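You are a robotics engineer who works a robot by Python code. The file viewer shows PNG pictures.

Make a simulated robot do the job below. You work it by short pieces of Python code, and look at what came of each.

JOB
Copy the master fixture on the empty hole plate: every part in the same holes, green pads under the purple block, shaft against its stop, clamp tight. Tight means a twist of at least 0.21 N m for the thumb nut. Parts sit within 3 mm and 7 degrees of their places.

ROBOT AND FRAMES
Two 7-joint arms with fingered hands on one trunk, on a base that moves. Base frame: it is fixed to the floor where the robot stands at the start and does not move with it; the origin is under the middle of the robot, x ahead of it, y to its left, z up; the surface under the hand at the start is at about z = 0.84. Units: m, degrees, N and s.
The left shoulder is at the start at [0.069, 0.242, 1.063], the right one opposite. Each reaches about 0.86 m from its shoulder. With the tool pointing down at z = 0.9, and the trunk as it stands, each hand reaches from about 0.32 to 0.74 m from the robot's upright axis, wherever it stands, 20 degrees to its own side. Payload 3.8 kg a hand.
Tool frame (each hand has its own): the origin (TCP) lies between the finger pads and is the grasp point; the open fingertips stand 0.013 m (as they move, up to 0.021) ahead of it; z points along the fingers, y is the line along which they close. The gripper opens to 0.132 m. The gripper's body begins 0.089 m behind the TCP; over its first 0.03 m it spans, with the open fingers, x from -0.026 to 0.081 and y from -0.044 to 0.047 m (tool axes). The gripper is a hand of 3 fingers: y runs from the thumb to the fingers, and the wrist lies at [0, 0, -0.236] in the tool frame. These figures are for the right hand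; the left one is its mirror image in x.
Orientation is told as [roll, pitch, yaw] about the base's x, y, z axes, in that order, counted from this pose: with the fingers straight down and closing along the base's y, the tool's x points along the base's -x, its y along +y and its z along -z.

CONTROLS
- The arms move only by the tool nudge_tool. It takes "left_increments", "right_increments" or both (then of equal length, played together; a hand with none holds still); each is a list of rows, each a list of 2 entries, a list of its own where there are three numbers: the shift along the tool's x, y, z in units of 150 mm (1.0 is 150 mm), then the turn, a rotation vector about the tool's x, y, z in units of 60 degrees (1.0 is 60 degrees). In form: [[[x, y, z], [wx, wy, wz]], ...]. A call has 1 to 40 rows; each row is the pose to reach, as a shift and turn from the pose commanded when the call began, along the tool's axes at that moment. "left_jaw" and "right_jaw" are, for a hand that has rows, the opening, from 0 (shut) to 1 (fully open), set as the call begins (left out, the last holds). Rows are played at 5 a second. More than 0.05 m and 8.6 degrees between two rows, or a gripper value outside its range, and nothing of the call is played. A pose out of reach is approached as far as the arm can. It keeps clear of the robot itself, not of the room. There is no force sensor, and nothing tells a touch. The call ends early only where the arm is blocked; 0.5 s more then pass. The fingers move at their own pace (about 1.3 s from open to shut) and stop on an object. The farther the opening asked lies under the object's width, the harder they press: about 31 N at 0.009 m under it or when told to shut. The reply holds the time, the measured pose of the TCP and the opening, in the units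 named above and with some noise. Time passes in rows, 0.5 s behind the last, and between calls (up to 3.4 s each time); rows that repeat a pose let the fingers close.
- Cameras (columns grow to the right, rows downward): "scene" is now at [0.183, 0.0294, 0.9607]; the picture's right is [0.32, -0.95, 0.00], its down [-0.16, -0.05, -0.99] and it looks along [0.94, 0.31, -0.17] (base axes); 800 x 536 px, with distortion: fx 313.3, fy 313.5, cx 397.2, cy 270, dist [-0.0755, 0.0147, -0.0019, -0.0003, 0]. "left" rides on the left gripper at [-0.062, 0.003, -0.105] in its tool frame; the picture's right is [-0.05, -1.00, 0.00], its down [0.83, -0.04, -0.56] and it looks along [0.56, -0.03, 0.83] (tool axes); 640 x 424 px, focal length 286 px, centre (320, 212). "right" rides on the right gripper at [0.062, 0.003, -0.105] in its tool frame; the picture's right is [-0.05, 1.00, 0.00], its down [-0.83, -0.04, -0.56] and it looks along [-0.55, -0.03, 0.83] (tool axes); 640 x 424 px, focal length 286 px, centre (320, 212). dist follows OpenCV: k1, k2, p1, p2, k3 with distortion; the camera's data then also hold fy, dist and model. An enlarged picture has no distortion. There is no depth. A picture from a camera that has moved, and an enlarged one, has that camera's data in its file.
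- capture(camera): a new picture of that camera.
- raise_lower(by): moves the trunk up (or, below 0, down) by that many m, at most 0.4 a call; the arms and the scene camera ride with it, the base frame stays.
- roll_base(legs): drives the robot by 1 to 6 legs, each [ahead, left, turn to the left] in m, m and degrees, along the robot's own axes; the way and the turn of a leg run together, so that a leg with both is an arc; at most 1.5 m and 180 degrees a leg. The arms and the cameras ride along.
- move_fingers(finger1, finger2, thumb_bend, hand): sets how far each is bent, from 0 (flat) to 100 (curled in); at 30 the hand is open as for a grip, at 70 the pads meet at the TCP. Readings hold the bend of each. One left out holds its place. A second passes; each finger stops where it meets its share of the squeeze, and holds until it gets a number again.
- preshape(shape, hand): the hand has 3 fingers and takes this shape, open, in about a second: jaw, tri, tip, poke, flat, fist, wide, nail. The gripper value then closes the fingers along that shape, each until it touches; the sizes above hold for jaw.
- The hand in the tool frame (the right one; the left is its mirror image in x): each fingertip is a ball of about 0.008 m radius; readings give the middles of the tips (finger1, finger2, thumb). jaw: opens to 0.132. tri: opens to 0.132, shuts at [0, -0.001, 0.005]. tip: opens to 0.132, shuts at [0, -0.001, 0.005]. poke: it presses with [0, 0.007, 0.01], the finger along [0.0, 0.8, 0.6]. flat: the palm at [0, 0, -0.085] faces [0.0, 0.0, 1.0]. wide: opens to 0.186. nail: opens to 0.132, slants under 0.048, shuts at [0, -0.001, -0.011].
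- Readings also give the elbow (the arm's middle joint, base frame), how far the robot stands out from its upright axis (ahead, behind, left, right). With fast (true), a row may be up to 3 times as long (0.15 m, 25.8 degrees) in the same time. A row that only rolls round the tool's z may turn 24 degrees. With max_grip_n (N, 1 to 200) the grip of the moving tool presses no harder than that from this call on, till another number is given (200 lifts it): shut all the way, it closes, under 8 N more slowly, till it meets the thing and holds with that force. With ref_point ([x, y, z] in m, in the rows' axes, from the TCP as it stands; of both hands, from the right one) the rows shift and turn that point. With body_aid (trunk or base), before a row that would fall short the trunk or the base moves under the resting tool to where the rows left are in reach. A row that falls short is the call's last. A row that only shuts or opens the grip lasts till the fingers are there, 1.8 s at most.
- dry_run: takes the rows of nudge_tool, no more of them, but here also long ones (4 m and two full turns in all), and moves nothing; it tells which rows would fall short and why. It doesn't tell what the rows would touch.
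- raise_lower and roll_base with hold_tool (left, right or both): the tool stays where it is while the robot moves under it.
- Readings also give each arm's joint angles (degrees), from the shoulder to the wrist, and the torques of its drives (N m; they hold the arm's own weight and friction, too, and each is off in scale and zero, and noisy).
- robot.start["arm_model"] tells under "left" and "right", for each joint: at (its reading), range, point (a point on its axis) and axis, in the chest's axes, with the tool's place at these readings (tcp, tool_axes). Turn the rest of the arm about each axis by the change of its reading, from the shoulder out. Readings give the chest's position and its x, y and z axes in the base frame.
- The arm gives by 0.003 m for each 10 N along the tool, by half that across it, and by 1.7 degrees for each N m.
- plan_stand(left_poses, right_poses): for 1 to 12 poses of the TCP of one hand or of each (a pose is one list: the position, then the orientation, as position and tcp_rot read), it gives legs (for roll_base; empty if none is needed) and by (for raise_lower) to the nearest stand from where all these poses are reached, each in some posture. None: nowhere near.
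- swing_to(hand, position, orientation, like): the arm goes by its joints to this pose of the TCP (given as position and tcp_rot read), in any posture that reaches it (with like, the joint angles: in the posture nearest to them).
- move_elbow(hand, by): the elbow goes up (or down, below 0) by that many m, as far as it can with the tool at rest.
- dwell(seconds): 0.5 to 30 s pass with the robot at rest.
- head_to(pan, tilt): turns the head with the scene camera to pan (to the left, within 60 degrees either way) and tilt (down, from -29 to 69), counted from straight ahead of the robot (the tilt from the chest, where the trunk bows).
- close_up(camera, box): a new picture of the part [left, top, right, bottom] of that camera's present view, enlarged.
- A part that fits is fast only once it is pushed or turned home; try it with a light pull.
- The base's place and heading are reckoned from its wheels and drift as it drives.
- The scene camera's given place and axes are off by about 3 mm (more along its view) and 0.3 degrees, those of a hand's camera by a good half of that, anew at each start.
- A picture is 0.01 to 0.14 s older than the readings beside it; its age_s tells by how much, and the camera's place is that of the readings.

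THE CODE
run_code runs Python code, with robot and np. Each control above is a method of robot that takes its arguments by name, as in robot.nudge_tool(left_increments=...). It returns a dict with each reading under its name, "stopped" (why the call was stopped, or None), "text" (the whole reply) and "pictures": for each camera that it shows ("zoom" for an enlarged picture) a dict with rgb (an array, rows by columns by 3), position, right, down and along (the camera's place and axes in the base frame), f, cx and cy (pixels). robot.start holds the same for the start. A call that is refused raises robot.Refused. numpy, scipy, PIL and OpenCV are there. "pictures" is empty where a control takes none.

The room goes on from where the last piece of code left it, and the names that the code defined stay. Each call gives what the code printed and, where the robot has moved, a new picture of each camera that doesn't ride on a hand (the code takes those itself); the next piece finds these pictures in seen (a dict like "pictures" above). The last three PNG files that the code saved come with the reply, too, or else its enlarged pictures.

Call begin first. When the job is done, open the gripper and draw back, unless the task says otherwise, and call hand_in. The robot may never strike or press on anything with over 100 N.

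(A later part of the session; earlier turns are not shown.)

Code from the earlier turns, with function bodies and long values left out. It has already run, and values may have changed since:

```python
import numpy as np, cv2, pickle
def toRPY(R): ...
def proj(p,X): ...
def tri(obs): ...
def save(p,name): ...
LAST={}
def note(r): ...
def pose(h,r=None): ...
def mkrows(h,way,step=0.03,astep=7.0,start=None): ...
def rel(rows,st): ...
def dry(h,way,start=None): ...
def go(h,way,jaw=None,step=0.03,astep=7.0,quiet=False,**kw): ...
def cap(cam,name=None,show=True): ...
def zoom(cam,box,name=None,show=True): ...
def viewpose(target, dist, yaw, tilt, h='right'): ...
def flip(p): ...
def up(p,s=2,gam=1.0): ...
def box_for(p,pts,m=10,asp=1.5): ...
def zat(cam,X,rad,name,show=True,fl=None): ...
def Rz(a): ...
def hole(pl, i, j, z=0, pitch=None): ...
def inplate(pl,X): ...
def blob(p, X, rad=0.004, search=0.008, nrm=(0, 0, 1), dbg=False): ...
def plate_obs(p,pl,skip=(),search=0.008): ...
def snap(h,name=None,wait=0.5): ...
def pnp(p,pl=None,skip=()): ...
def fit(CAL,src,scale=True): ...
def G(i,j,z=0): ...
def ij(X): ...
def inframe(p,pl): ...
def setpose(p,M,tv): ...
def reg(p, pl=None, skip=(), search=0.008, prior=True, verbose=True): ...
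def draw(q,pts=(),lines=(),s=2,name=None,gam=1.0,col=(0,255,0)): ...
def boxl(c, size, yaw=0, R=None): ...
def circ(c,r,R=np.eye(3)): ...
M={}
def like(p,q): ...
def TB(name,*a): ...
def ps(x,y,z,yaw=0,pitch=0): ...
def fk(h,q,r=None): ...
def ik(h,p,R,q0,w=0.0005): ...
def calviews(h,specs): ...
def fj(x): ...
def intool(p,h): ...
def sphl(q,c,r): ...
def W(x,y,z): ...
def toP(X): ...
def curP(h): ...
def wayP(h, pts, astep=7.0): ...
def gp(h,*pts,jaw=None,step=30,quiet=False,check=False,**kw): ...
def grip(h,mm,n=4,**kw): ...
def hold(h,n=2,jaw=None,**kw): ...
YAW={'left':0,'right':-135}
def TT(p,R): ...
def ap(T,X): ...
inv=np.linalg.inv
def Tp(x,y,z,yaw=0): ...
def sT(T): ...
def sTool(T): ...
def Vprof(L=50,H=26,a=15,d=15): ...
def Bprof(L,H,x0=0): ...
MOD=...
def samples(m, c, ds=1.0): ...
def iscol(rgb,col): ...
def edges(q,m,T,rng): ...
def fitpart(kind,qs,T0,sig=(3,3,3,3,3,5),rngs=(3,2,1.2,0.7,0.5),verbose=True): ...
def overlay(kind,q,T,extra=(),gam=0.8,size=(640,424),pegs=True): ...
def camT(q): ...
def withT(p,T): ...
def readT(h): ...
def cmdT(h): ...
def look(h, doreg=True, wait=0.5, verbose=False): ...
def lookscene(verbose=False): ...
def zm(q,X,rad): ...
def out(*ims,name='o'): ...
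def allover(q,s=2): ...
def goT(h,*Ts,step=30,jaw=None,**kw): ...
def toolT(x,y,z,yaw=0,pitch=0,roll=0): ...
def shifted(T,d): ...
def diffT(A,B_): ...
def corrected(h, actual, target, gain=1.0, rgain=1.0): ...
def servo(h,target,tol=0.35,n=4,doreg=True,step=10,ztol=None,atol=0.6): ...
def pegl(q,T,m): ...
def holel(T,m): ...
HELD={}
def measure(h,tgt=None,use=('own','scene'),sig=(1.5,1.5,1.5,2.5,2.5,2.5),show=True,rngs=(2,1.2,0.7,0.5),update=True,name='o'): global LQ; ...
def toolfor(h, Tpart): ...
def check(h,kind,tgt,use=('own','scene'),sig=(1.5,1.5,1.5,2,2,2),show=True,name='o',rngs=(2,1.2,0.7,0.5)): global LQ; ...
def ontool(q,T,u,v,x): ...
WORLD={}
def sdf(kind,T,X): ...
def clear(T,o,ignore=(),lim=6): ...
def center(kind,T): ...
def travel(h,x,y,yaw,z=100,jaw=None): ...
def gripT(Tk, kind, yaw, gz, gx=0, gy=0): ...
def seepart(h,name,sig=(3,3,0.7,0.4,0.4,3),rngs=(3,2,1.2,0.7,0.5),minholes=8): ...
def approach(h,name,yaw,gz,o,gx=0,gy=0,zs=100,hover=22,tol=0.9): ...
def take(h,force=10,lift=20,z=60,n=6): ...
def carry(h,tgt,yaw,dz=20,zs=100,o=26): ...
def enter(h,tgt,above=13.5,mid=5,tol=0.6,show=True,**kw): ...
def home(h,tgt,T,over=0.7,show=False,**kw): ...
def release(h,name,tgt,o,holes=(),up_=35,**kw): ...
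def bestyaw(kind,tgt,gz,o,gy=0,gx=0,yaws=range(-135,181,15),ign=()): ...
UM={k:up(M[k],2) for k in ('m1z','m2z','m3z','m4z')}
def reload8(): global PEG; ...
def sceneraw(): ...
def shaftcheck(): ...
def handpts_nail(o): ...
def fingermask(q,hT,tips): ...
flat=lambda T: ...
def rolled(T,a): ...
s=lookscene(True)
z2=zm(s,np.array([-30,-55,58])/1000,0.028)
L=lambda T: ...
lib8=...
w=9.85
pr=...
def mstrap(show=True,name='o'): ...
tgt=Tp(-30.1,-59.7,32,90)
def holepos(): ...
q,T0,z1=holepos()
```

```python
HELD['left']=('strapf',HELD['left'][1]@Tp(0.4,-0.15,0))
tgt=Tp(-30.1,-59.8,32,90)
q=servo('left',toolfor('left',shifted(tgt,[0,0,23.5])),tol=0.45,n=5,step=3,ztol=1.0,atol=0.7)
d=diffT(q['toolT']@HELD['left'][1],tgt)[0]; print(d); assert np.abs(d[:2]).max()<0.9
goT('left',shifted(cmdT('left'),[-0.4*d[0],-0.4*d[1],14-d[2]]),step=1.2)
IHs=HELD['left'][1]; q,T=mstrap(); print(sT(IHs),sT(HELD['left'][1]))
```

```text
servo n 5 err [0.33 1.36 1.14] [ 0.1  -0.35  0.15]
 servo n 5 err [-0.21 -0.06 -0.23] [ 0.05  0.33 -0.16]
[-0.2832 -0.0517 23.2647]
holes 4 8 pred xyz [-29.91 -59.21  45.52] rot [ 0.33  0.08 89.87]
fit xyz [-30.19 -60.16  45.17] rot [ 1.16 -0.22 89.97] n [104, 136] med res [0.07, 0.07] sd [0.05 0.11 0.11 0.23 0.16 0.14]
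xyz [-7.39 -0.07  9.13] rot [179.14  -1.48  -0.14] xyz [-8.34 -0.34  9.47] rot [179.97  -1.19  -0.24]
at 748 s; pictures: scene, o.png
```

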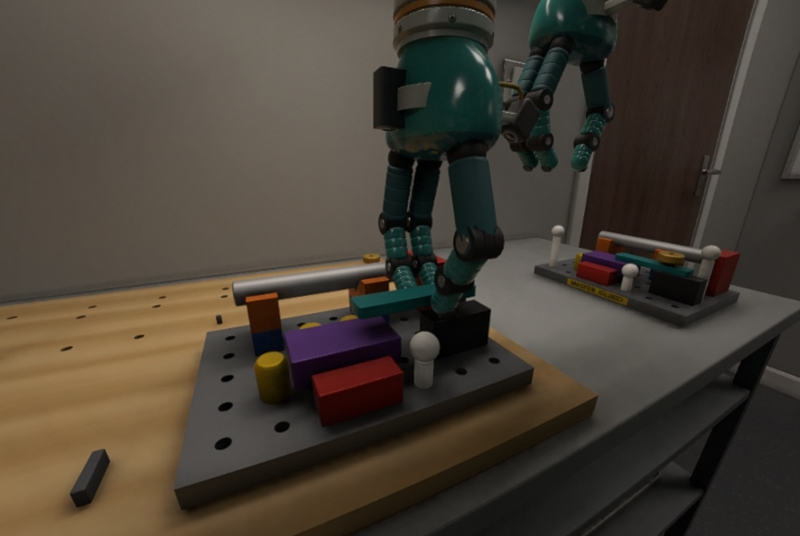

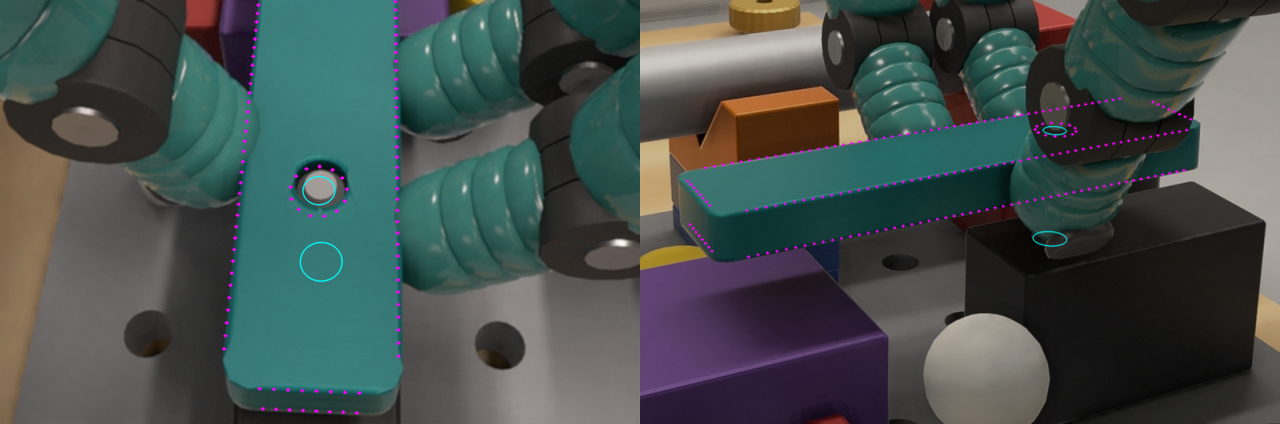

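```python
goT('left',shifted(cmdT('left'),[0,-0.2,-6.5]),step=1.3); q,T=mstrap(show=False)
goT('left',shifted(cmdT('left'),[0,0,32.8-T[2,3]*1000]),step=1.3); q,T=mstrap(show=False)
assert T[2,3]<0.035
grip('left',27,n=5); goT('left',shifted(cmdT('left'),[0,0,42]),step=5); HELD.pop('left'); WORLD['strap']=('strap',Tp(-30,-60,32,90))
q,T,_=check('left','strapf',Tp(-30,-60,32,90),rngs=(2.5,1.5,1,0.6)); Tstrap=T
```

```text
holes 4 8 pred xyz [-31.01 -60.85  38.55] rot [ 1.07 -0.24 89.95]
fit xyz [-31.02 -61.01  38.77] rot [ 1.2  -0.14 89.93] n [96, 138] med res [0.08, 0.05] sd [0.05 0.1  0.11 0.23 0.16 0.16]
holes 4 9 pred xyz [-30.7  -60.82  33.02] rot [ 1.17 -0.07 89.97]
fit xyz [-30.65 -60.76  32.85] rot [ 1.23 -0.11 90.12] n [95, 137] med res [0.05, 0.04] sd [0.05 0.09 0.1  0.22 0.15 0.15]
opening 25.6 tips [[-12.4, 22.3, 5.4], [11.5, 21.2, 5.2], [0.2, -23.3, 4.1]]
fit xyz [-30.53 -59.55  32.27] rot [-0.97 -0.08 90.36] n [206, 278] med res [0.13, 0.04] sd [0.05 0.08 0.04 0.16 0.07 0.08]
  off target [-0.53  0.45  0.27] [ 0.08 -0.97  0.36]
at 757 s; pictures: scene, o.png
```

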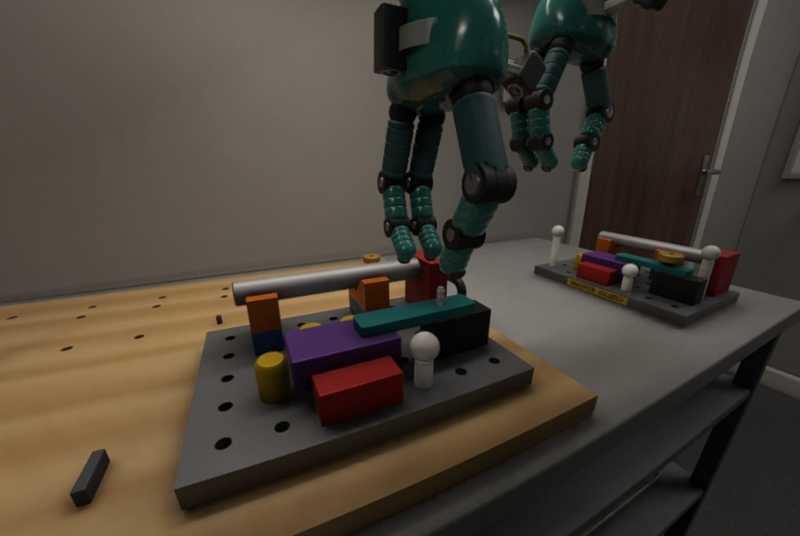

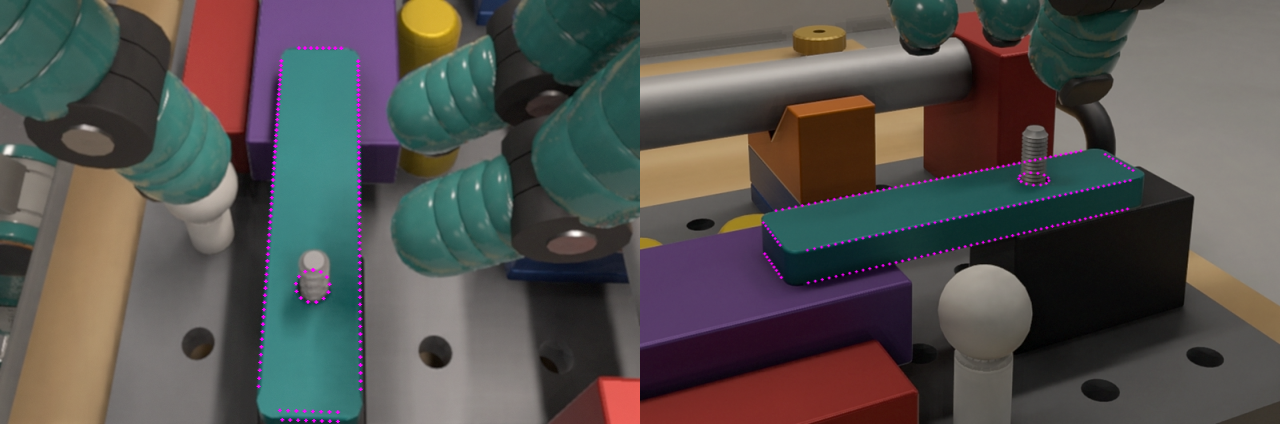

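```python
print('stud tip',tri([(LQ[0],314,261),(LQ[1],395*1.25,127.5*LQ[1]['rgb'].shape[0]/424)]))
travel('left',60,300,0,130)
print(LAST['chest position'])
way,_=wayP('right',[(262,-115,100,0),(262,-115,0,0)]); dry('right',way)
# nut dimensions from the master
X=tri([(UM['z0'],480,243),(UM['m1z'],782,269),(UM['m2z'],233,326)]); print(X)
z=up(M['z0'],2.5); im=draw(z,[],[circ([-.03,-.06,h/1000],r/1000) for h,r in ((55,14),(54,15),(46,15),(45,14),(40,7))],s=1); save(im[520:800,1030:1400],'d1.png')
```

```text
stud tip (array([-0.0301, -0.0597,  0.0531]), [0.02, 0.02])
[0.0823, 0.0097, 1.1298]
every row is in reach
right fingertips at the last pose, as now bent (base frame): [[0.729, -0.094, 0.869], [0.753, -0.091, 0.869], [0.749, -0.153, 0.87]]
(array([-0.0301, -0.0601,  0.0549]), [0.09, 0.13, 0.13])
at 760 s; pictures: scene, d1.png
```

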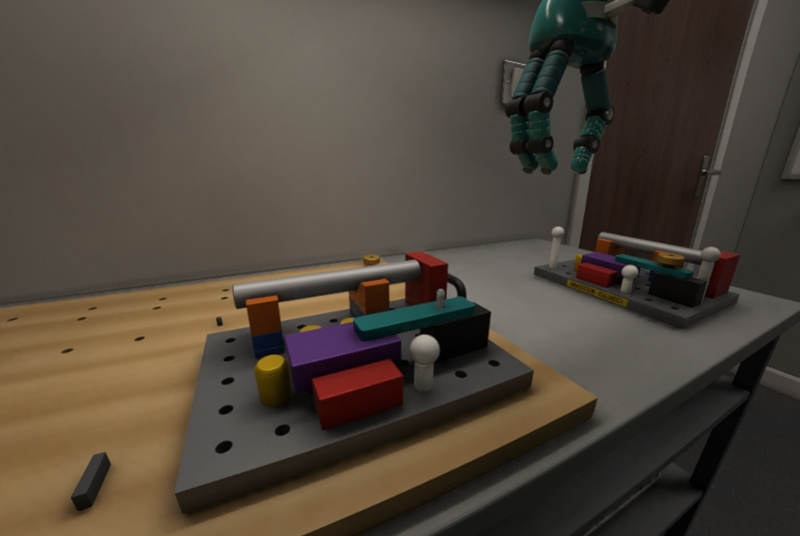

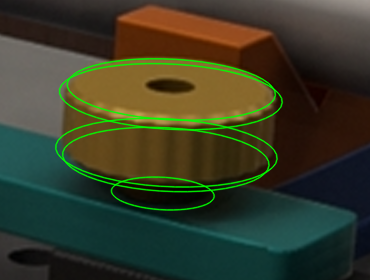

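```python
MOD['nut']=dict(col='gold',prims=[('cyl',0,0,14.1,5.6,14,0),('ring',0,0,13.1,15),('ring',0,0,3.1,15)],pegs=[],round=True)
lib8=lib8.replace("'gold':(h>28)&(h<52)&(s>0.5)","'gold':(h>30)&(h<55)&(s>0.55)"); reload8()
try: approach('right','nut',0,16,42,gy=1.6,zs=100)
except RuntimeError as e: print(e)
```

```text
fit xyz [ 262.43 -113.13  -15.55] rot [ 0.02 -0.29 -0.  ] n [152] med res [0.13] sd [0.15 0.09 0.29 0.34 0.33 0.  ]
fit xyz [ 261.35 -113.61  -15.95] rot [-0.01 -0.18 -0.  ] n [153] med res [0.11] sd [0.16 0.09 0.26 0.34 0.32 0.  ]
 grip err [0.4 0.5 1.7] [-0.   0.  -0.1] holes 0
fit xyz [ 262.42 -114.43  -15.64] rot [ 0.01 -0.23 -0.  ] n [152] med res [0.11] sd [0.16 0.09 0.26 0.34 0.32 0.  ]
 grip err [-0.3 -0.5  1.1] [-0.   0.  -0.1] holes 0
fit xyz [ 263.32 -113.66  -15.47] rot [-0.05 -0.26  0.  ] n [153] med res [0.12] sd [0.16 0.09 0.26 0.35 0.32 0.  ]
 grip err [-0.1  0.4  0.6] [-0.   0.  -0.1] holes 0
open 0.0412 q [104.  42. -80.  45.  96. -85. -65.]
at 769 s; pictures: scene, o.png
```

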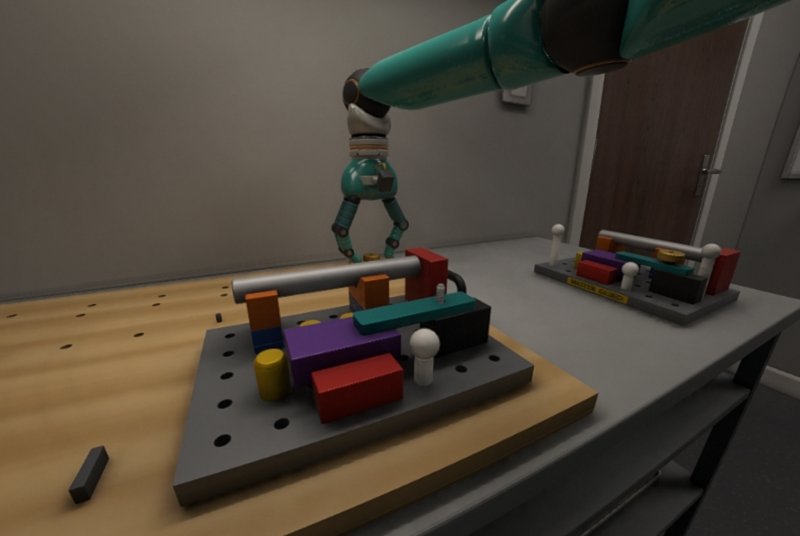

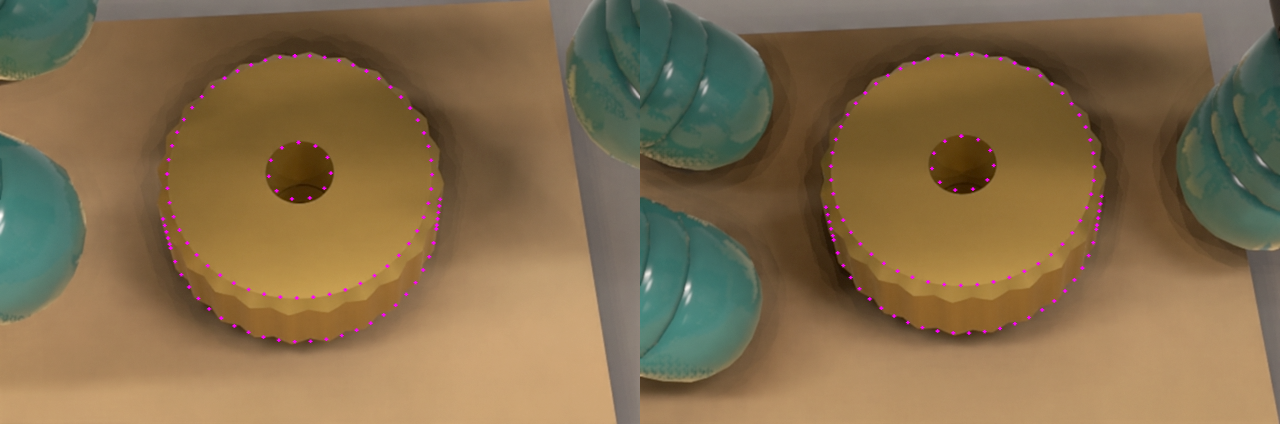

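```python
MOD['nut']['prims']=[('cyl',0,0,14.1,5.6,14,0),('ring',0,0,13.1,15),('ring',0,0,3.35,15)]
take('right',force=10,lift=15,z=60)
tgtN=Tp(-30.1,-59.7,53)
carry('right',tgtN,0,dz=8,o=36,zs=105)
q,T=measure('right',tgtN,sig=(1.5,1.5,1.5,3,3,1)); print(sT(HELD['right'][1]))
WORLD.pop('stud',None)
for zb in (48,43,40):
    print(zb,[(y,clear(gripT(Tp(-30.1,-59.7,zb),'nut',y,16.5,0,1.6),34,['strap'],lim=3)) for y in range(-180,180,15) if clear(gripT(Tp(-30.1,-59.7,zb),'nut',y,16.5,0,1.6),34,['strap'],lim=3)])
```

```text
opening 20.5 tips [[11.7, 18.8, 4.6], [-12.3, 17.0, 5.0], [-0.2, -18.2, 4.3]]
lifted, opening 20.5
clearance at seat {}
holes 7 9  pred xyz [-31.75 -59.35  60.92] rot [-0.17 -0.08  0.4 ]
fit xyz [-31.26 -58.44  61.3 ] rot [ 0.62 -1.66  0.4 ] n [80, 91] med res [0.03, 0.13] sd [0.12 0.17 0.07 0.61 0.33 0.  ]
peg tips off []
xyz [-0.59  2.08 16.2 ] rot [-179.21    1.58  179.89]
48 []
43 []
40 []
at 779 s; pictures: scene, o.png
```

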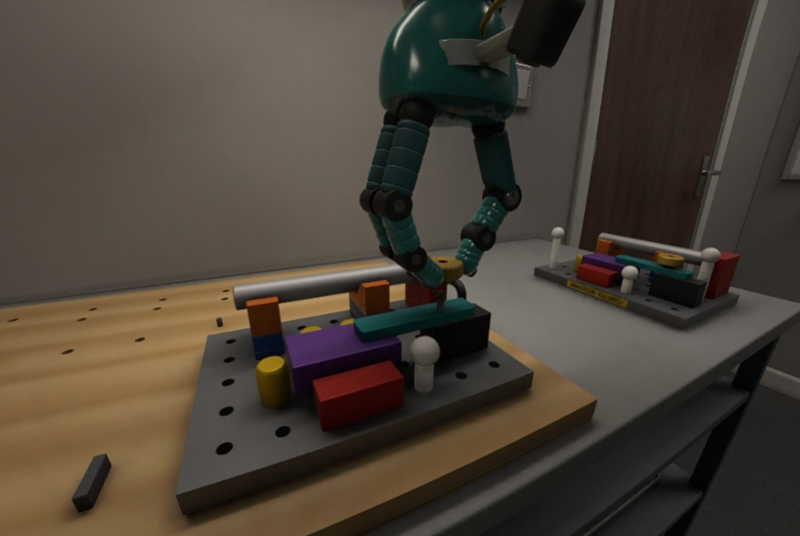

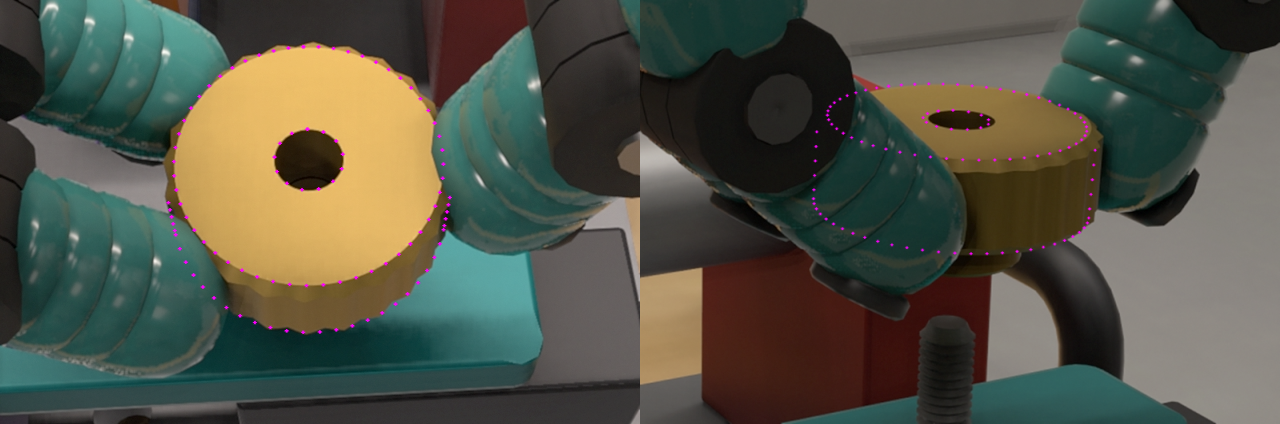

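```python
sc=LQ[1]['rgb'].shape[0]/424
X,e=tri([(LQ[0],309.5,160),(LQ[1],320*1.25,119.5*sc)]); print('bore top',X*1000,e,'model',ap(T,[0,0,.015])*1000,'stud px',proj(LQ[1],[-.0301,-.0597,.0531])/[1.25,sc])
q=servo('right',toolfor('right',shifted(tgtN,[0,0,2.5])),tol=0.5,n=4,step=3,ztol=1.0,atol=0.8)
q,T=measure('right',tgtN,sig=(1.5,1.5,1.5,3,3,1),show=False); print(sT(HELD['right'][1]))
ex=[circ([-.0301,-.0597,.0531],.002),ap(T,circ([0,0,0],.007))]
out(*[overlay('nut',z,T,ex) for z in LQ])
```

```text
bore top [-31.9805 -58.7927  76.3887] [0.12, 0.12] model [-31.6981 -58.6073  76.2968] stud px [[307.0643 321.2982]]
 servo n 7 err [-1.51  1.08  5.91] [ 0.59 -1.61  0.28]
 servo n 7 err [ 0.46 -0.28  0.11] [ 0.08 -0.28 -0.31]
holes 6 9  pred xyz [-29.56 -60.03  55.67] rot [ 0.14 -0.32 -0.19]
fit xyz [-29.6  -60.19  55.58] rot [-0.38 -0.11 -0.19] n [80, 85] med res [0.03, 0.09] sd [0.11 0.15 0.07 0.56 0.3  0.  ]
peg tips off []
xyz [-0.55  1.93 16.29] rot [-179.73    1.38  179.89]
at 781 s; pictures: scene, o.png
```

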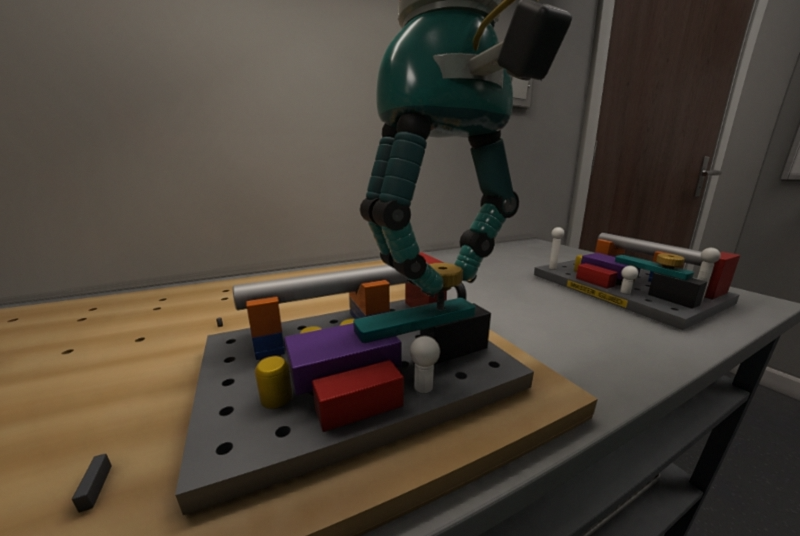

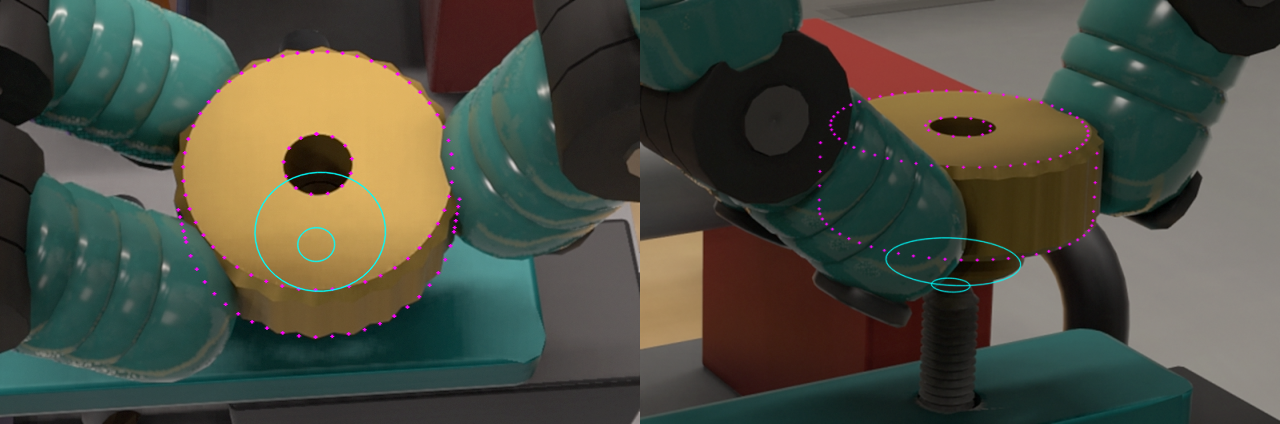

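```python
def mnut(show=False):
    q=look('right'); s=lookscene(); T0=q['toolT']@HELD['right'][1]
    z1=zm(q,ap(T0,[0,0,.007]),0.022); z2=zm(s,ap(T0,[0,0,.003]),0.022)
    T=fitpart('nut',[z1,z2],T0,sig=(1.5,1.5,1.5,2,2,1),rngs=(2,1.2,0.7,0.5),verbose=False); IH=inv(q['toolT'])@T; HELD['right']=('nut',IH)
    print('n',q['n'],s['n'],'nut',(T[:3,3]*1000).round(2),'axis',np.degrees(T[:2,2]).round(1),'inhand',(IH[:3,3]*1000).round(2),'cmd z %.1f'%(cmdT('right')[2,3]*1000),'tool z %.1f'%(q['toolT'][2,3]*1000),'tq',LAST['right_joint torques'])
    global LQ;LQ=[z1,z2]
    if show: out(overlay('nut',z1,T),overlay('nut',z2,T))
    return q,T
goT('right',shifted(cmdT('right'),[-0.15,0.4,-2.5]),step=1); q,T=mnut()
for k in range(3):
    goT('right',shifted(cmdT('right'),[0,0,-1.5]),step=0.8); q,T=mnut(k==2)
```

```text
n 7 9 nut [-29.35 -60.37  52.77] axis [-0.1  0.5] inhand [-0.56  1.89 16.32] cmd z 69.2 tool z 69.1 tq [11.47, 3.41, 4.29, -2.51, -0.03, 0.11, -0.09]
n 6 9 nut [-30.06 -59.99  50.76] axis [2.  1.3] inhand [-0.22  2.   16.41] cmd z 67.7 tool z 67.2 tq [12.11, 3.94, 4.23, -2.72, 0.11, 0.0, -0.11]
n 6 9 nut [-29.87 -60.02  49.83] axis [0.8 1.6] inhand [-0.45  1.89 16.35] cmd z 66.2 tool z 66.2 tq [11.94, 3.64, 4.11, -2.71, 0.08, 0.07, -0.1]
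n 6 9 nut [-29.66 -59.9   47.98] axis [0.7 1.6] inhand [-0.53  1.92 16.46] cmd z 64.7 tool z 64.5 tq [11.44, 3.38, 4.37, -2.32, -0.04, 0.09, -0.07]
at 786 s; pictures: scene, o.png
```

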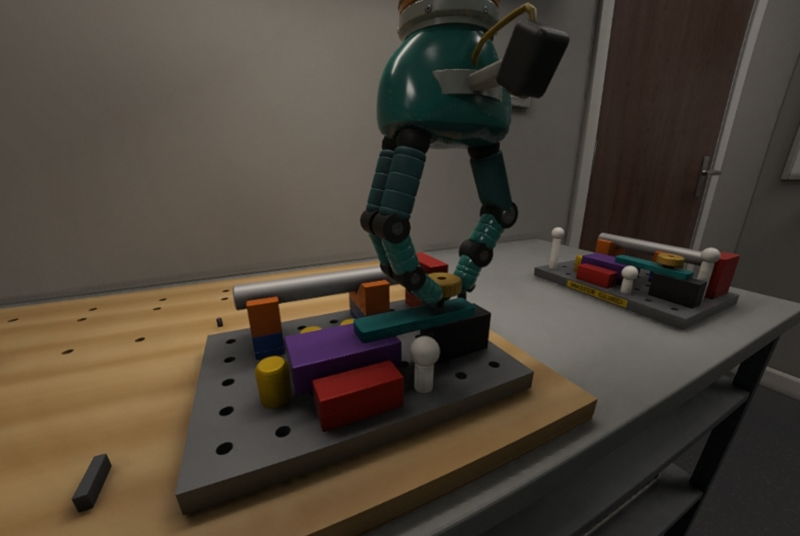

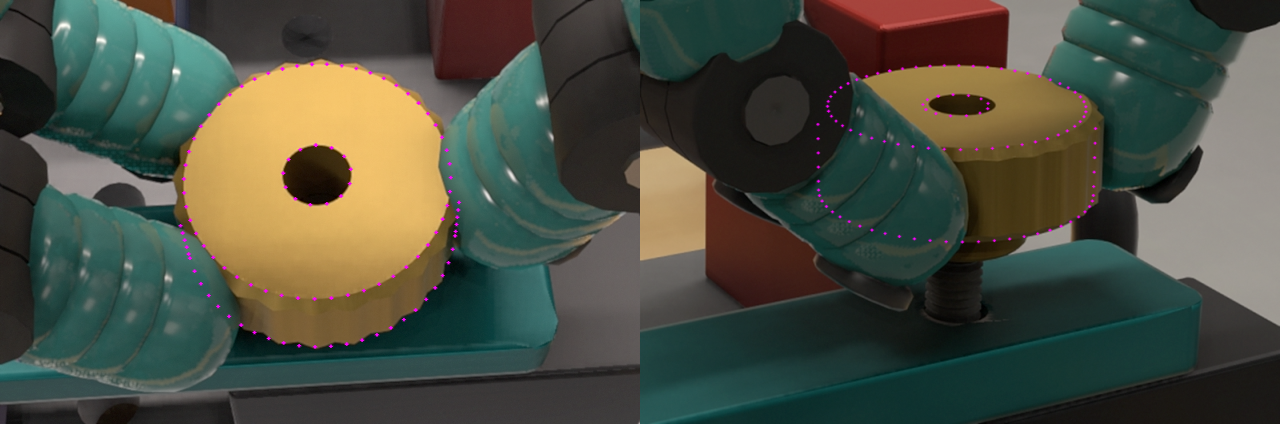

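```python
zs=[T[2,3]*1000]
for k in range(5):
    goT('right',shifted(cmdT('right'),[0,0,-1.3]),step=0.7); q,T=mnut(True); zs.append(T[2,3]*1000)
    if cmdT('right')[2,3]*1000-16.4<zs[-1]-1.2: break
```

```text
n 7 9 nut [-29.8  -59.82  46.71] axis [0.9 1.7] inhand [-0.41  1.9  16.32] cmd z 63.4 tool z 63.1 tq [11.88, 3.73, 4.18, -2.52, 0.1, 0.05, -0.12]
n 8 9 nut [-29.89 -59.93  45.55] axis [0.9 1.5] inhand [-0.33  1.93 16.18] cmd z 62.1 tool z 61.8 tq [11.86, 3.38, 4.33, -2.55, 0.1, 0.03, -0.13]
n 6 9 nut [-29.63 -59.7   43.82] axis [0.2 0.5] inhand [-0.59  2.07 16.54] cmd z 60.8 tool z 60.4 tq [12.25, 4.22, 4.69, -2.43, 0.1, 0.02, -0.13]
n 6 9 nut [-29.8  -59.88  43.73] axis [-0.   0.3] inhand [-0.56  1.99 15.99] cmd z 59.5 tool z 59.7 tq [11.54, 3.28, 4.01, -2.57, 0.0, 0.13, -0.11]
n 6 9 nut [-29.76 -59.9   43.71] axis [-0.   0.2] inhand [-0.58  1.88 15.61] cmd z 58.2 tool z 59.4 tq [10.75, 3.37, 3.55, -2.16, -0.03, 0.11, -0.11]
at 791 s; pictures: scene, o.png
```

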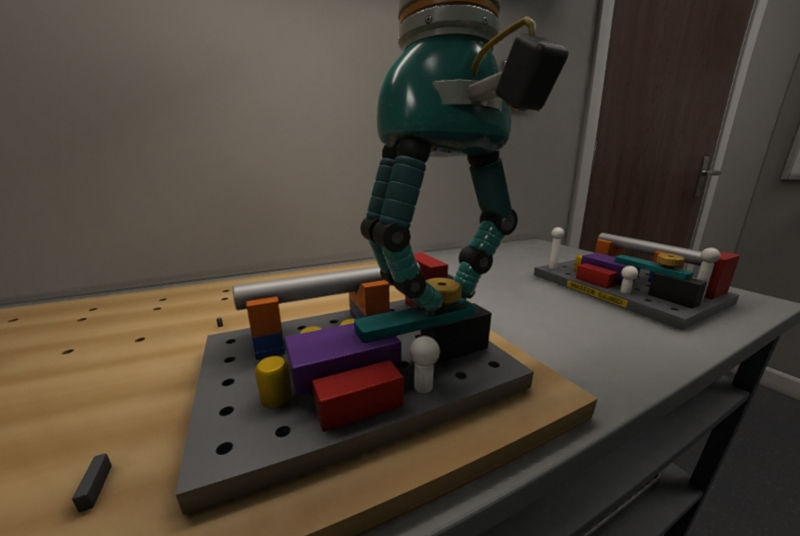

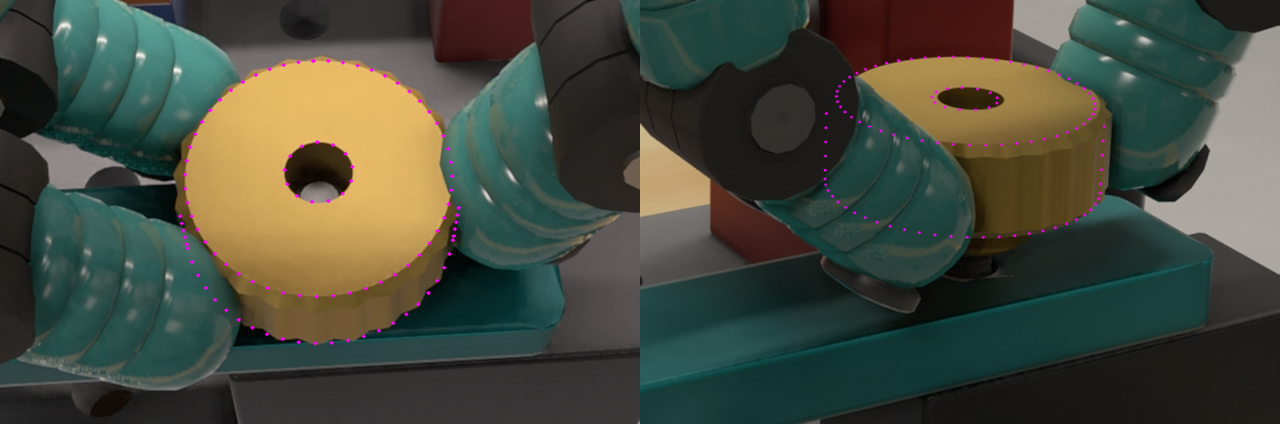

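```python
def turn(deg,dz=0,astep=6,ctr=None):
    C=cmdT('right'); c=(C@HELD['right'][1])[:3,3] if ctr is None else ctr; n=int(np.ceil(abs(deg)/astep)); Ts=[]
    for k in range(1,n+1):
        R=Rz(deg*k/n); Ts.append(TT(c+R@(C[:3,3]-c)+[0,0,dz/1000*k/n],R@C[:3,:3]))
    y0=curP('right')[3]; YAW['right']=y0+deg; r=goT('right',*Ts); return r
print(LAST['right_joint angles'])
for k in range(3):
    turn(-50,-0.14); q,T=mnut(k==2); print('  yaw',curP('right')[3].round(1),'actual',toRPY(q['toolT'][:3,:3]).round(1),'q7',LAST['right_joint angles'][6])
```

```text
[106.0, 71.4, -76.9, 129.2, 99.3, -84.0, -8.8]
n 5 9 nut [-29.77 -60.1   43.59] axis [ 0.  -0.2] inhand [-0.45  1.82 15.01] cmd z 58.0 tool z 58.6 tq [10.66, 2.89, 3.48, -2.59, -0.05, 0.14, -0.09]
  yaw -50.3 actual [ -0.6   1.4 -50.3] q7 40.7
n 3 9 nut [-29.6  -60.62  43.44] axis [-0.1  0.3] inhand [-0.68  2.03 14.91] cmd z 57.9 tool z 58.4 tq [10.3, 3.01, 3.22, -2.14, 0.14, 0.18, -0.1]
  yaw -100.3 actual [  -0.2    1.6 -100.5] q7 91.2
n 5 9 nut [-30.06 -60.37  43.42] axis [ 0.5 -0.2] inhand [-0.64  1.86 14.47] cmd z 57.8 tool z 57.9 tq [10.12, 2.64, 3.03, -2.52, 0.03, 0.11, -0.06]
  yaw -150.3 actual [  -0.4    1.8 -150.6] q7 142.6
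at 799 s; pictures: scene, o.png
```

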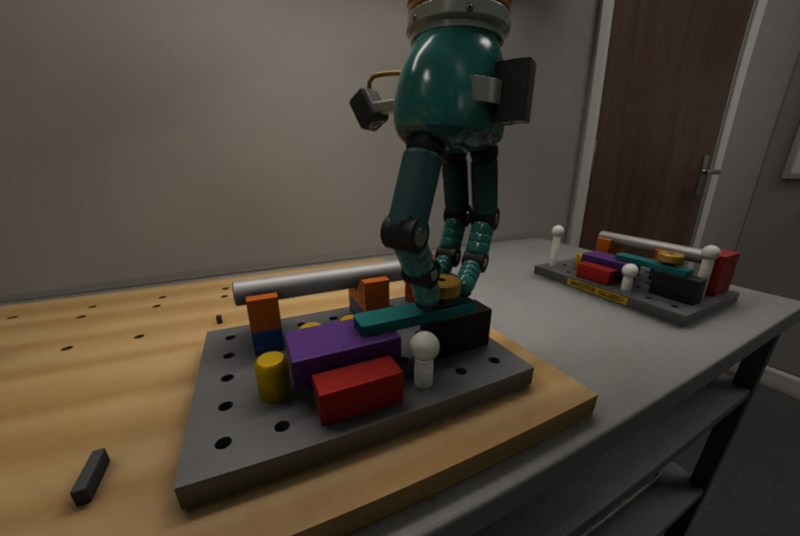

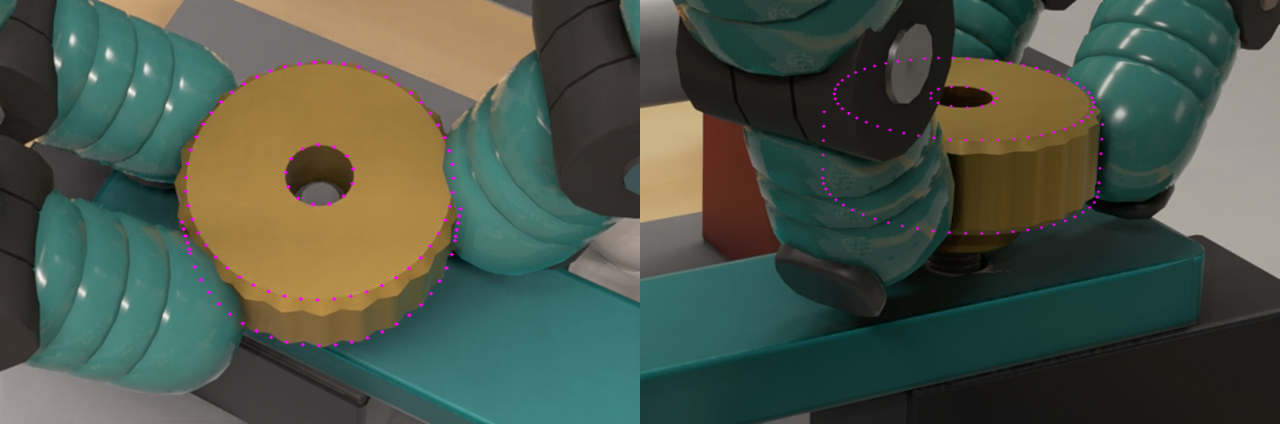

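```python
NUT=np.array([-30.0,-60.0,43.4])
def nutT(z=None): return Tp(NUT[0],NUT[1],NUT[2] if z is None else z)
print([(y,clear(gripT(nutT(40),'nut',y,17.8,0,1.9),38,[],lim=2)) for y in range(-180,180,15) if clear(gripT(nutT(40),'nut',y,17.8,0,1.9),38,['strap'],lim=2)])
def seenut(show=False,name='o'):
    q=look('right'); s=lookscene(); T0=nutT()
    z1=zm(q,ap(T0,[0,0,.007]),0.022); z2=zm(s,ap(T0,[0,0,.003]),0.022)
    T=fitpart('nut',[z1,z2],T0,sig=(1,1,1,.5,.5,1),rngs=(2,1.2,0.7,0.5),verbose=False); HELD['right']=('nut',inv(q['toolT'])@T)
    global LQ;LQ=[z1,z2]
    if show: out(overlay('nut',z1,T),overlay('nut',z2,T),name=name)
    return q,T
def rewind(yaw,tz,o=37):
    grip('right',o,n=4); c=curP('right'); zt=max(tz,59.5)
    ys=np.linspace(c[3],yaw,int(abs(yaw-c[3])/8)+2)
    Ts=[shifted(cmdT('right'),[0,0,max(0,zt-c[2])])]+[gripT(nutT(0),'nut',y,zt,0,1.9) for y in ys]
    YAW['right']=yaw; goT('right',*Ts)
    for k in range(4):
        q,T=seenut(); Tg=gripT(TT(np.r_[T[:2,3],0],np.eye(3)),'nut',yaw,tz,0,1.9); d,a=diffT(q['toolT'],Tg)
        if np.abs(d).max()<0.6 or k==3: break
        goT('right',corrected('right',q['toolT'],Tg,0.9,0),step=2)
    NUT[2]=T[2,3]*1000; print('rewound: err',d.round(1),'nut',(T[:3,3]*1000).round(2),'q7',LAST['right_joint angles'][6],'tq7',LAST['right_joint torques'][6])
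def stroke(total,chunk=45,pitch=1.0,lim=0.12,base=-0.08):
    done=0
    while done<total-1e-6:
        a=min(chunk,total-done); dz=-pitch*a/360 if cmdT('right')[2,3]>0.0578 else 0
        r=turn(-a,dz); done+=a; t1=r['right_joint torques'][6]; r=note(robot.dwell(seconds=0.5)); t2=r['right_joint torques'][6]
        print('  turned',done,'tq7',t1,t2,'q7',r['right_joint angles'][6],'z %.1f'%(readT('right')[2,3]*1000),'open',r['right_opening'])
        if (t1+t2)/2-base>lim: print('  torque rises'); break
    return done
rewind(120,59.6); grip('right',0,n=5,max_grip_n=8); q,T=mnut()
TOT=150+stroke(270); q,T=mnut(True); NUT[2]=T[2,3]*1000
```

```text
[]
opening 38.2 tips [[11.8, 26.7, 5.5], [-12.2, 26.4, 4.4], [0.4, -28.4, 3.6]]
rewound: err [-0.1 -0.2  0.4] nut [-30.04 -59.9   43.59] q7 -127.5 tq7 -0.13
opening 20.6 tips [[12.4, 17.8, 4.6], [-11.1, 18.0, 5.4], [0.0, -18.6, 4.2]]
n 5 9 nut [-30.18 -59.89  43.59] axis [-0.2 -0.1] inhand [-0.23  2.07 16.17] cmd z 60.1 tool z 59.8 tq [11.63, 4.03, 4.14, -2.61, 0.07, -0.06, -0.12]
  turned 45 tq7 -0.19 -0.1 q7 -82.7 z 60.1 open 0.0212
  turned 90 tq7 -0.07 -0.13 q7 -38.1 z 58.7 open 0.0211
  turned 135 tq7 -0.04 -0.08 q7 6.8 z 59.1 open 0.0212
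  turned 180 tq7 -0.17 -0.12 q7 52.3 z 58.0 open 0.0216
  turned 225 tq7 -0.09 -0.12 q7 97.4 z 59.0 open 0.0213
  turned 270 tq7 -0.07 -0.12 q7 141.8 z 57.9 open 0.0207
n 4 9 nut [-30.11 -60.32  42.71] axis [-0.4 -0.3] inhand [-0.04  1.84 16.09] cmd z 59.4 tool z 58.8 tq [11.45, 3.17, 3.95, -2.66, 0.08, -0.08, -0.07]
at 836 s; pictures: scene, o.png
```

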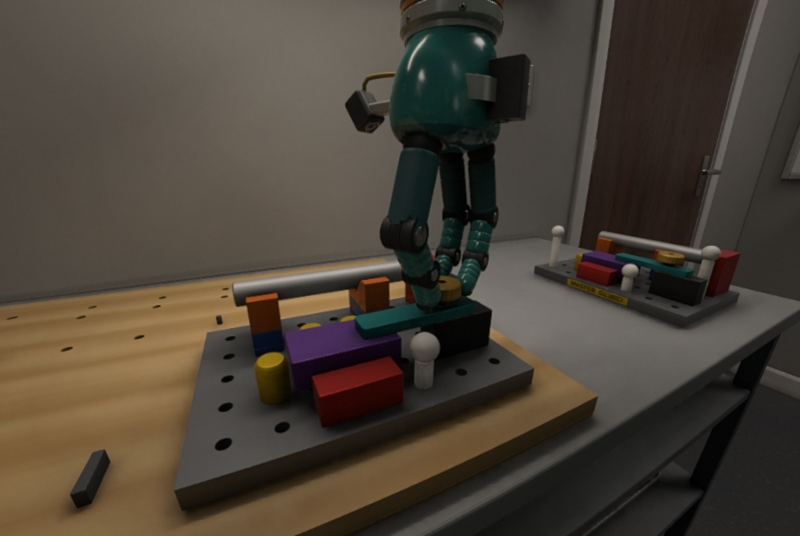

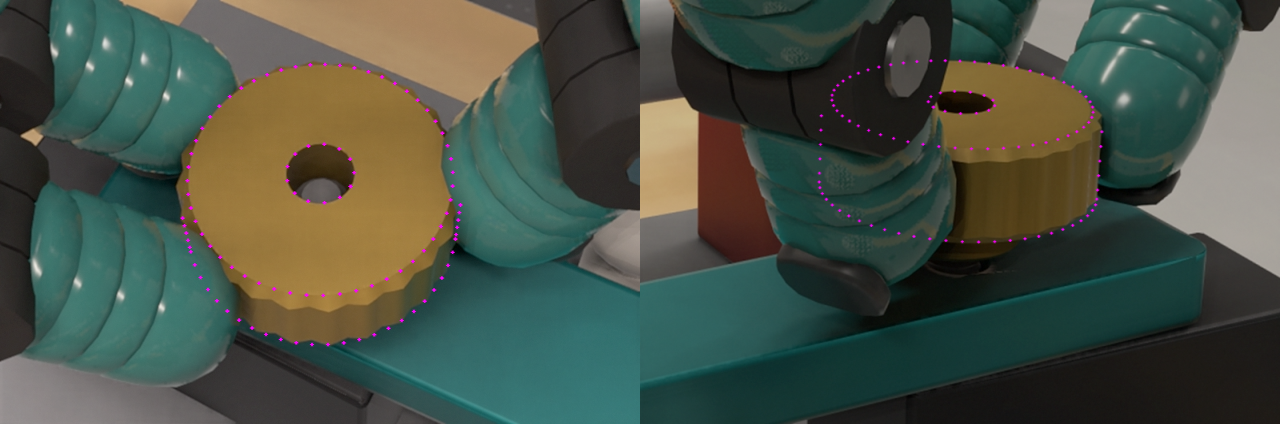

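```python
def stroke(total,chunk=45,pitch=1.0,lim=0.13,base=-0.10,zmin=58.8,verbose=False):
    done=0;log=[]
    while done<total-1e-6:
        a=min(chunk,total-done); dz=-pitch*a/360 if cmdT('right')[2,3]*1000>zmin else 0
        r=turn(-a,dz); done+=a; t=[r['right_joint torques'][6]]+[note(robot.dwell(seconds=0.5))['right_joint torques'][6] for _ in range(2)]
        log.append((done,round(float(np.mean(t)),2),round(readT('right')[2,3]*1000,1)))
        if np.mean(t)-base>lim: print('  torque rises'); break
    print(log); return done
for tz in (59.3,58.9):
    rewind(120,tz); grip('right',0,n=5,max_grip_n=8)
    d=stroke(270); TOT+=d; q,T=mnut(True); NUT[2]=T[2,3]*1000
    if d<270: break
```

```text
opening 36.8 tips [[12.2, 26.2, 5.7], [-11.6, 25.5, 5.5], [0.1, -27.9, 4.3]]
rewound: err [ 0.1 -0.4 -0.1] nut [-30.24 -59.86  42.9 ] q7 -127.7 tq7 -0.14
opening 20.0 tips [[11.7, 18.2, 4.8], [-12.3, 18.4, 4.8], [0.7, -17.8, 3.6]]
[(45, -0.09, np.float64(59.5)), (90, -0.09, np.float64(59.4)), (135, -0.1, np.float64(58.4)), (180, -0.09, np.float64(58.4)), (225, -0.1, np.float64(58.9)), (270, -0.11, np.float64(57.6))]
n 4 9 nut [-29.81 -60.28  41.89] axis [ 0.3 -0. ] inhand [-0.57  2.68 16.42] cmd z 58.9 tool z 58.3 tq [11.75, 3.26, 3.88, -2.72, 0.11, -0.06, -0.11]
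opening 35.5 tips [[12.0, 26.7, 6.1], [-12.0, 25.8, 6.1], [0.0, -28.1, 3.2]]
rewound: err [ 0.3 -0.3  0.1] nut [-29.7  -59.89  41.99] q7 -127.7 tq7 -0.08
opening 17.8 tips [[12.2, 18.4, 4.6], [-12.2, 18.1, 6.1], [-0.4, -18.6, 4.4]]
[(45, -0.11, np.float64(58.3)), (90, -0.09, np.float64(58.9)), (135, -0.08, np.float64(57.7)), (180, -0.11, np.float64(57.7)), (225, -0.13, np.float64(58.5)), (270, -0.13, np.float64(58.3))]
n 4 8 nut [-30.21 -59.9   41.25] axis [-0.2  0. ] inhand [-0.21  2.05 16.53] cmd z 58.7 tool z 57.8 tq [11.66, 2.63, 4.48, -2.48, 0.26, 0.32, -0.07]
at 913 s; pictures: scene, o.png
```

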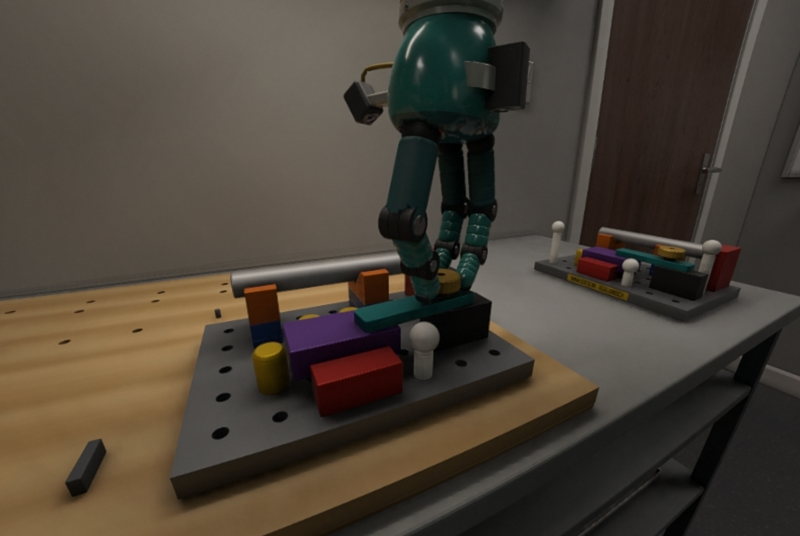

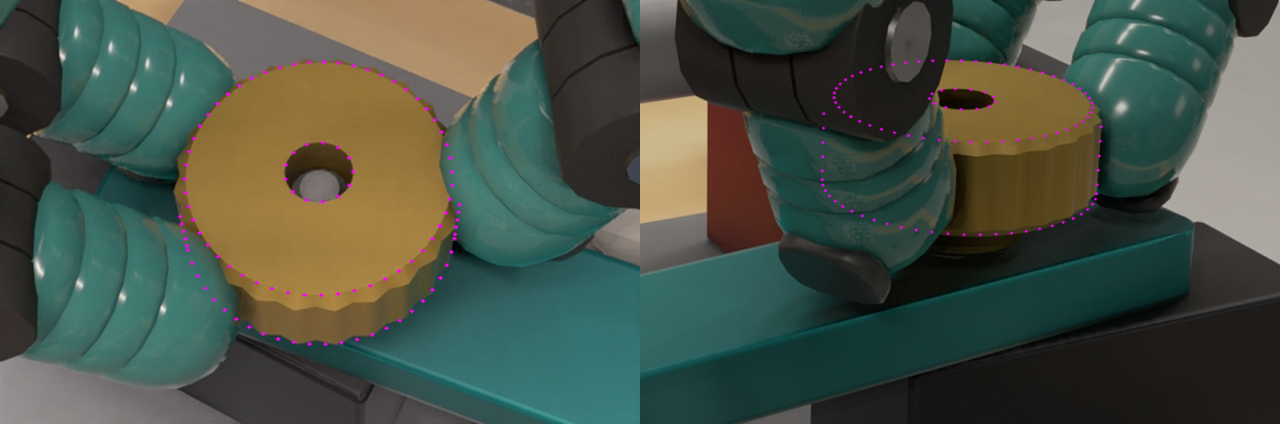

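```python
grip('right',37,n=4); goT('right',shifted(cmdT('right'),[0,0,25]),step=6); c=curP('right'); gp('right',(-30,-58,90,90),quiet=True)
q,T,_=check('right','strapf',Tp(-30,-60,32,90),sig=(1,1,1,1,1,8),rngs=(6,4,2.5,1.5,1,0.6)); print(LAST['chest position'])
```

```text
opening 36.2 tips [[12.2, 27.0, 5.8], [-11.6, 27.4, 4.1], [0.1, -27.4, 3.3]]
fit xyz [-30.36 -59.31  32.27] rot [-0.82 -0.08 95.79] n [136, 250] med res [0.12, 0.18] sd [0.07 0.09 0.06 0.18 0.09 0.1 ]
  off target [-0.36  0.69  0.27] [ 0.13 -0.82  5.79]
[0.0839, 0.0106, 1.1198]
at 924 s; pictures: scene, o.png
```

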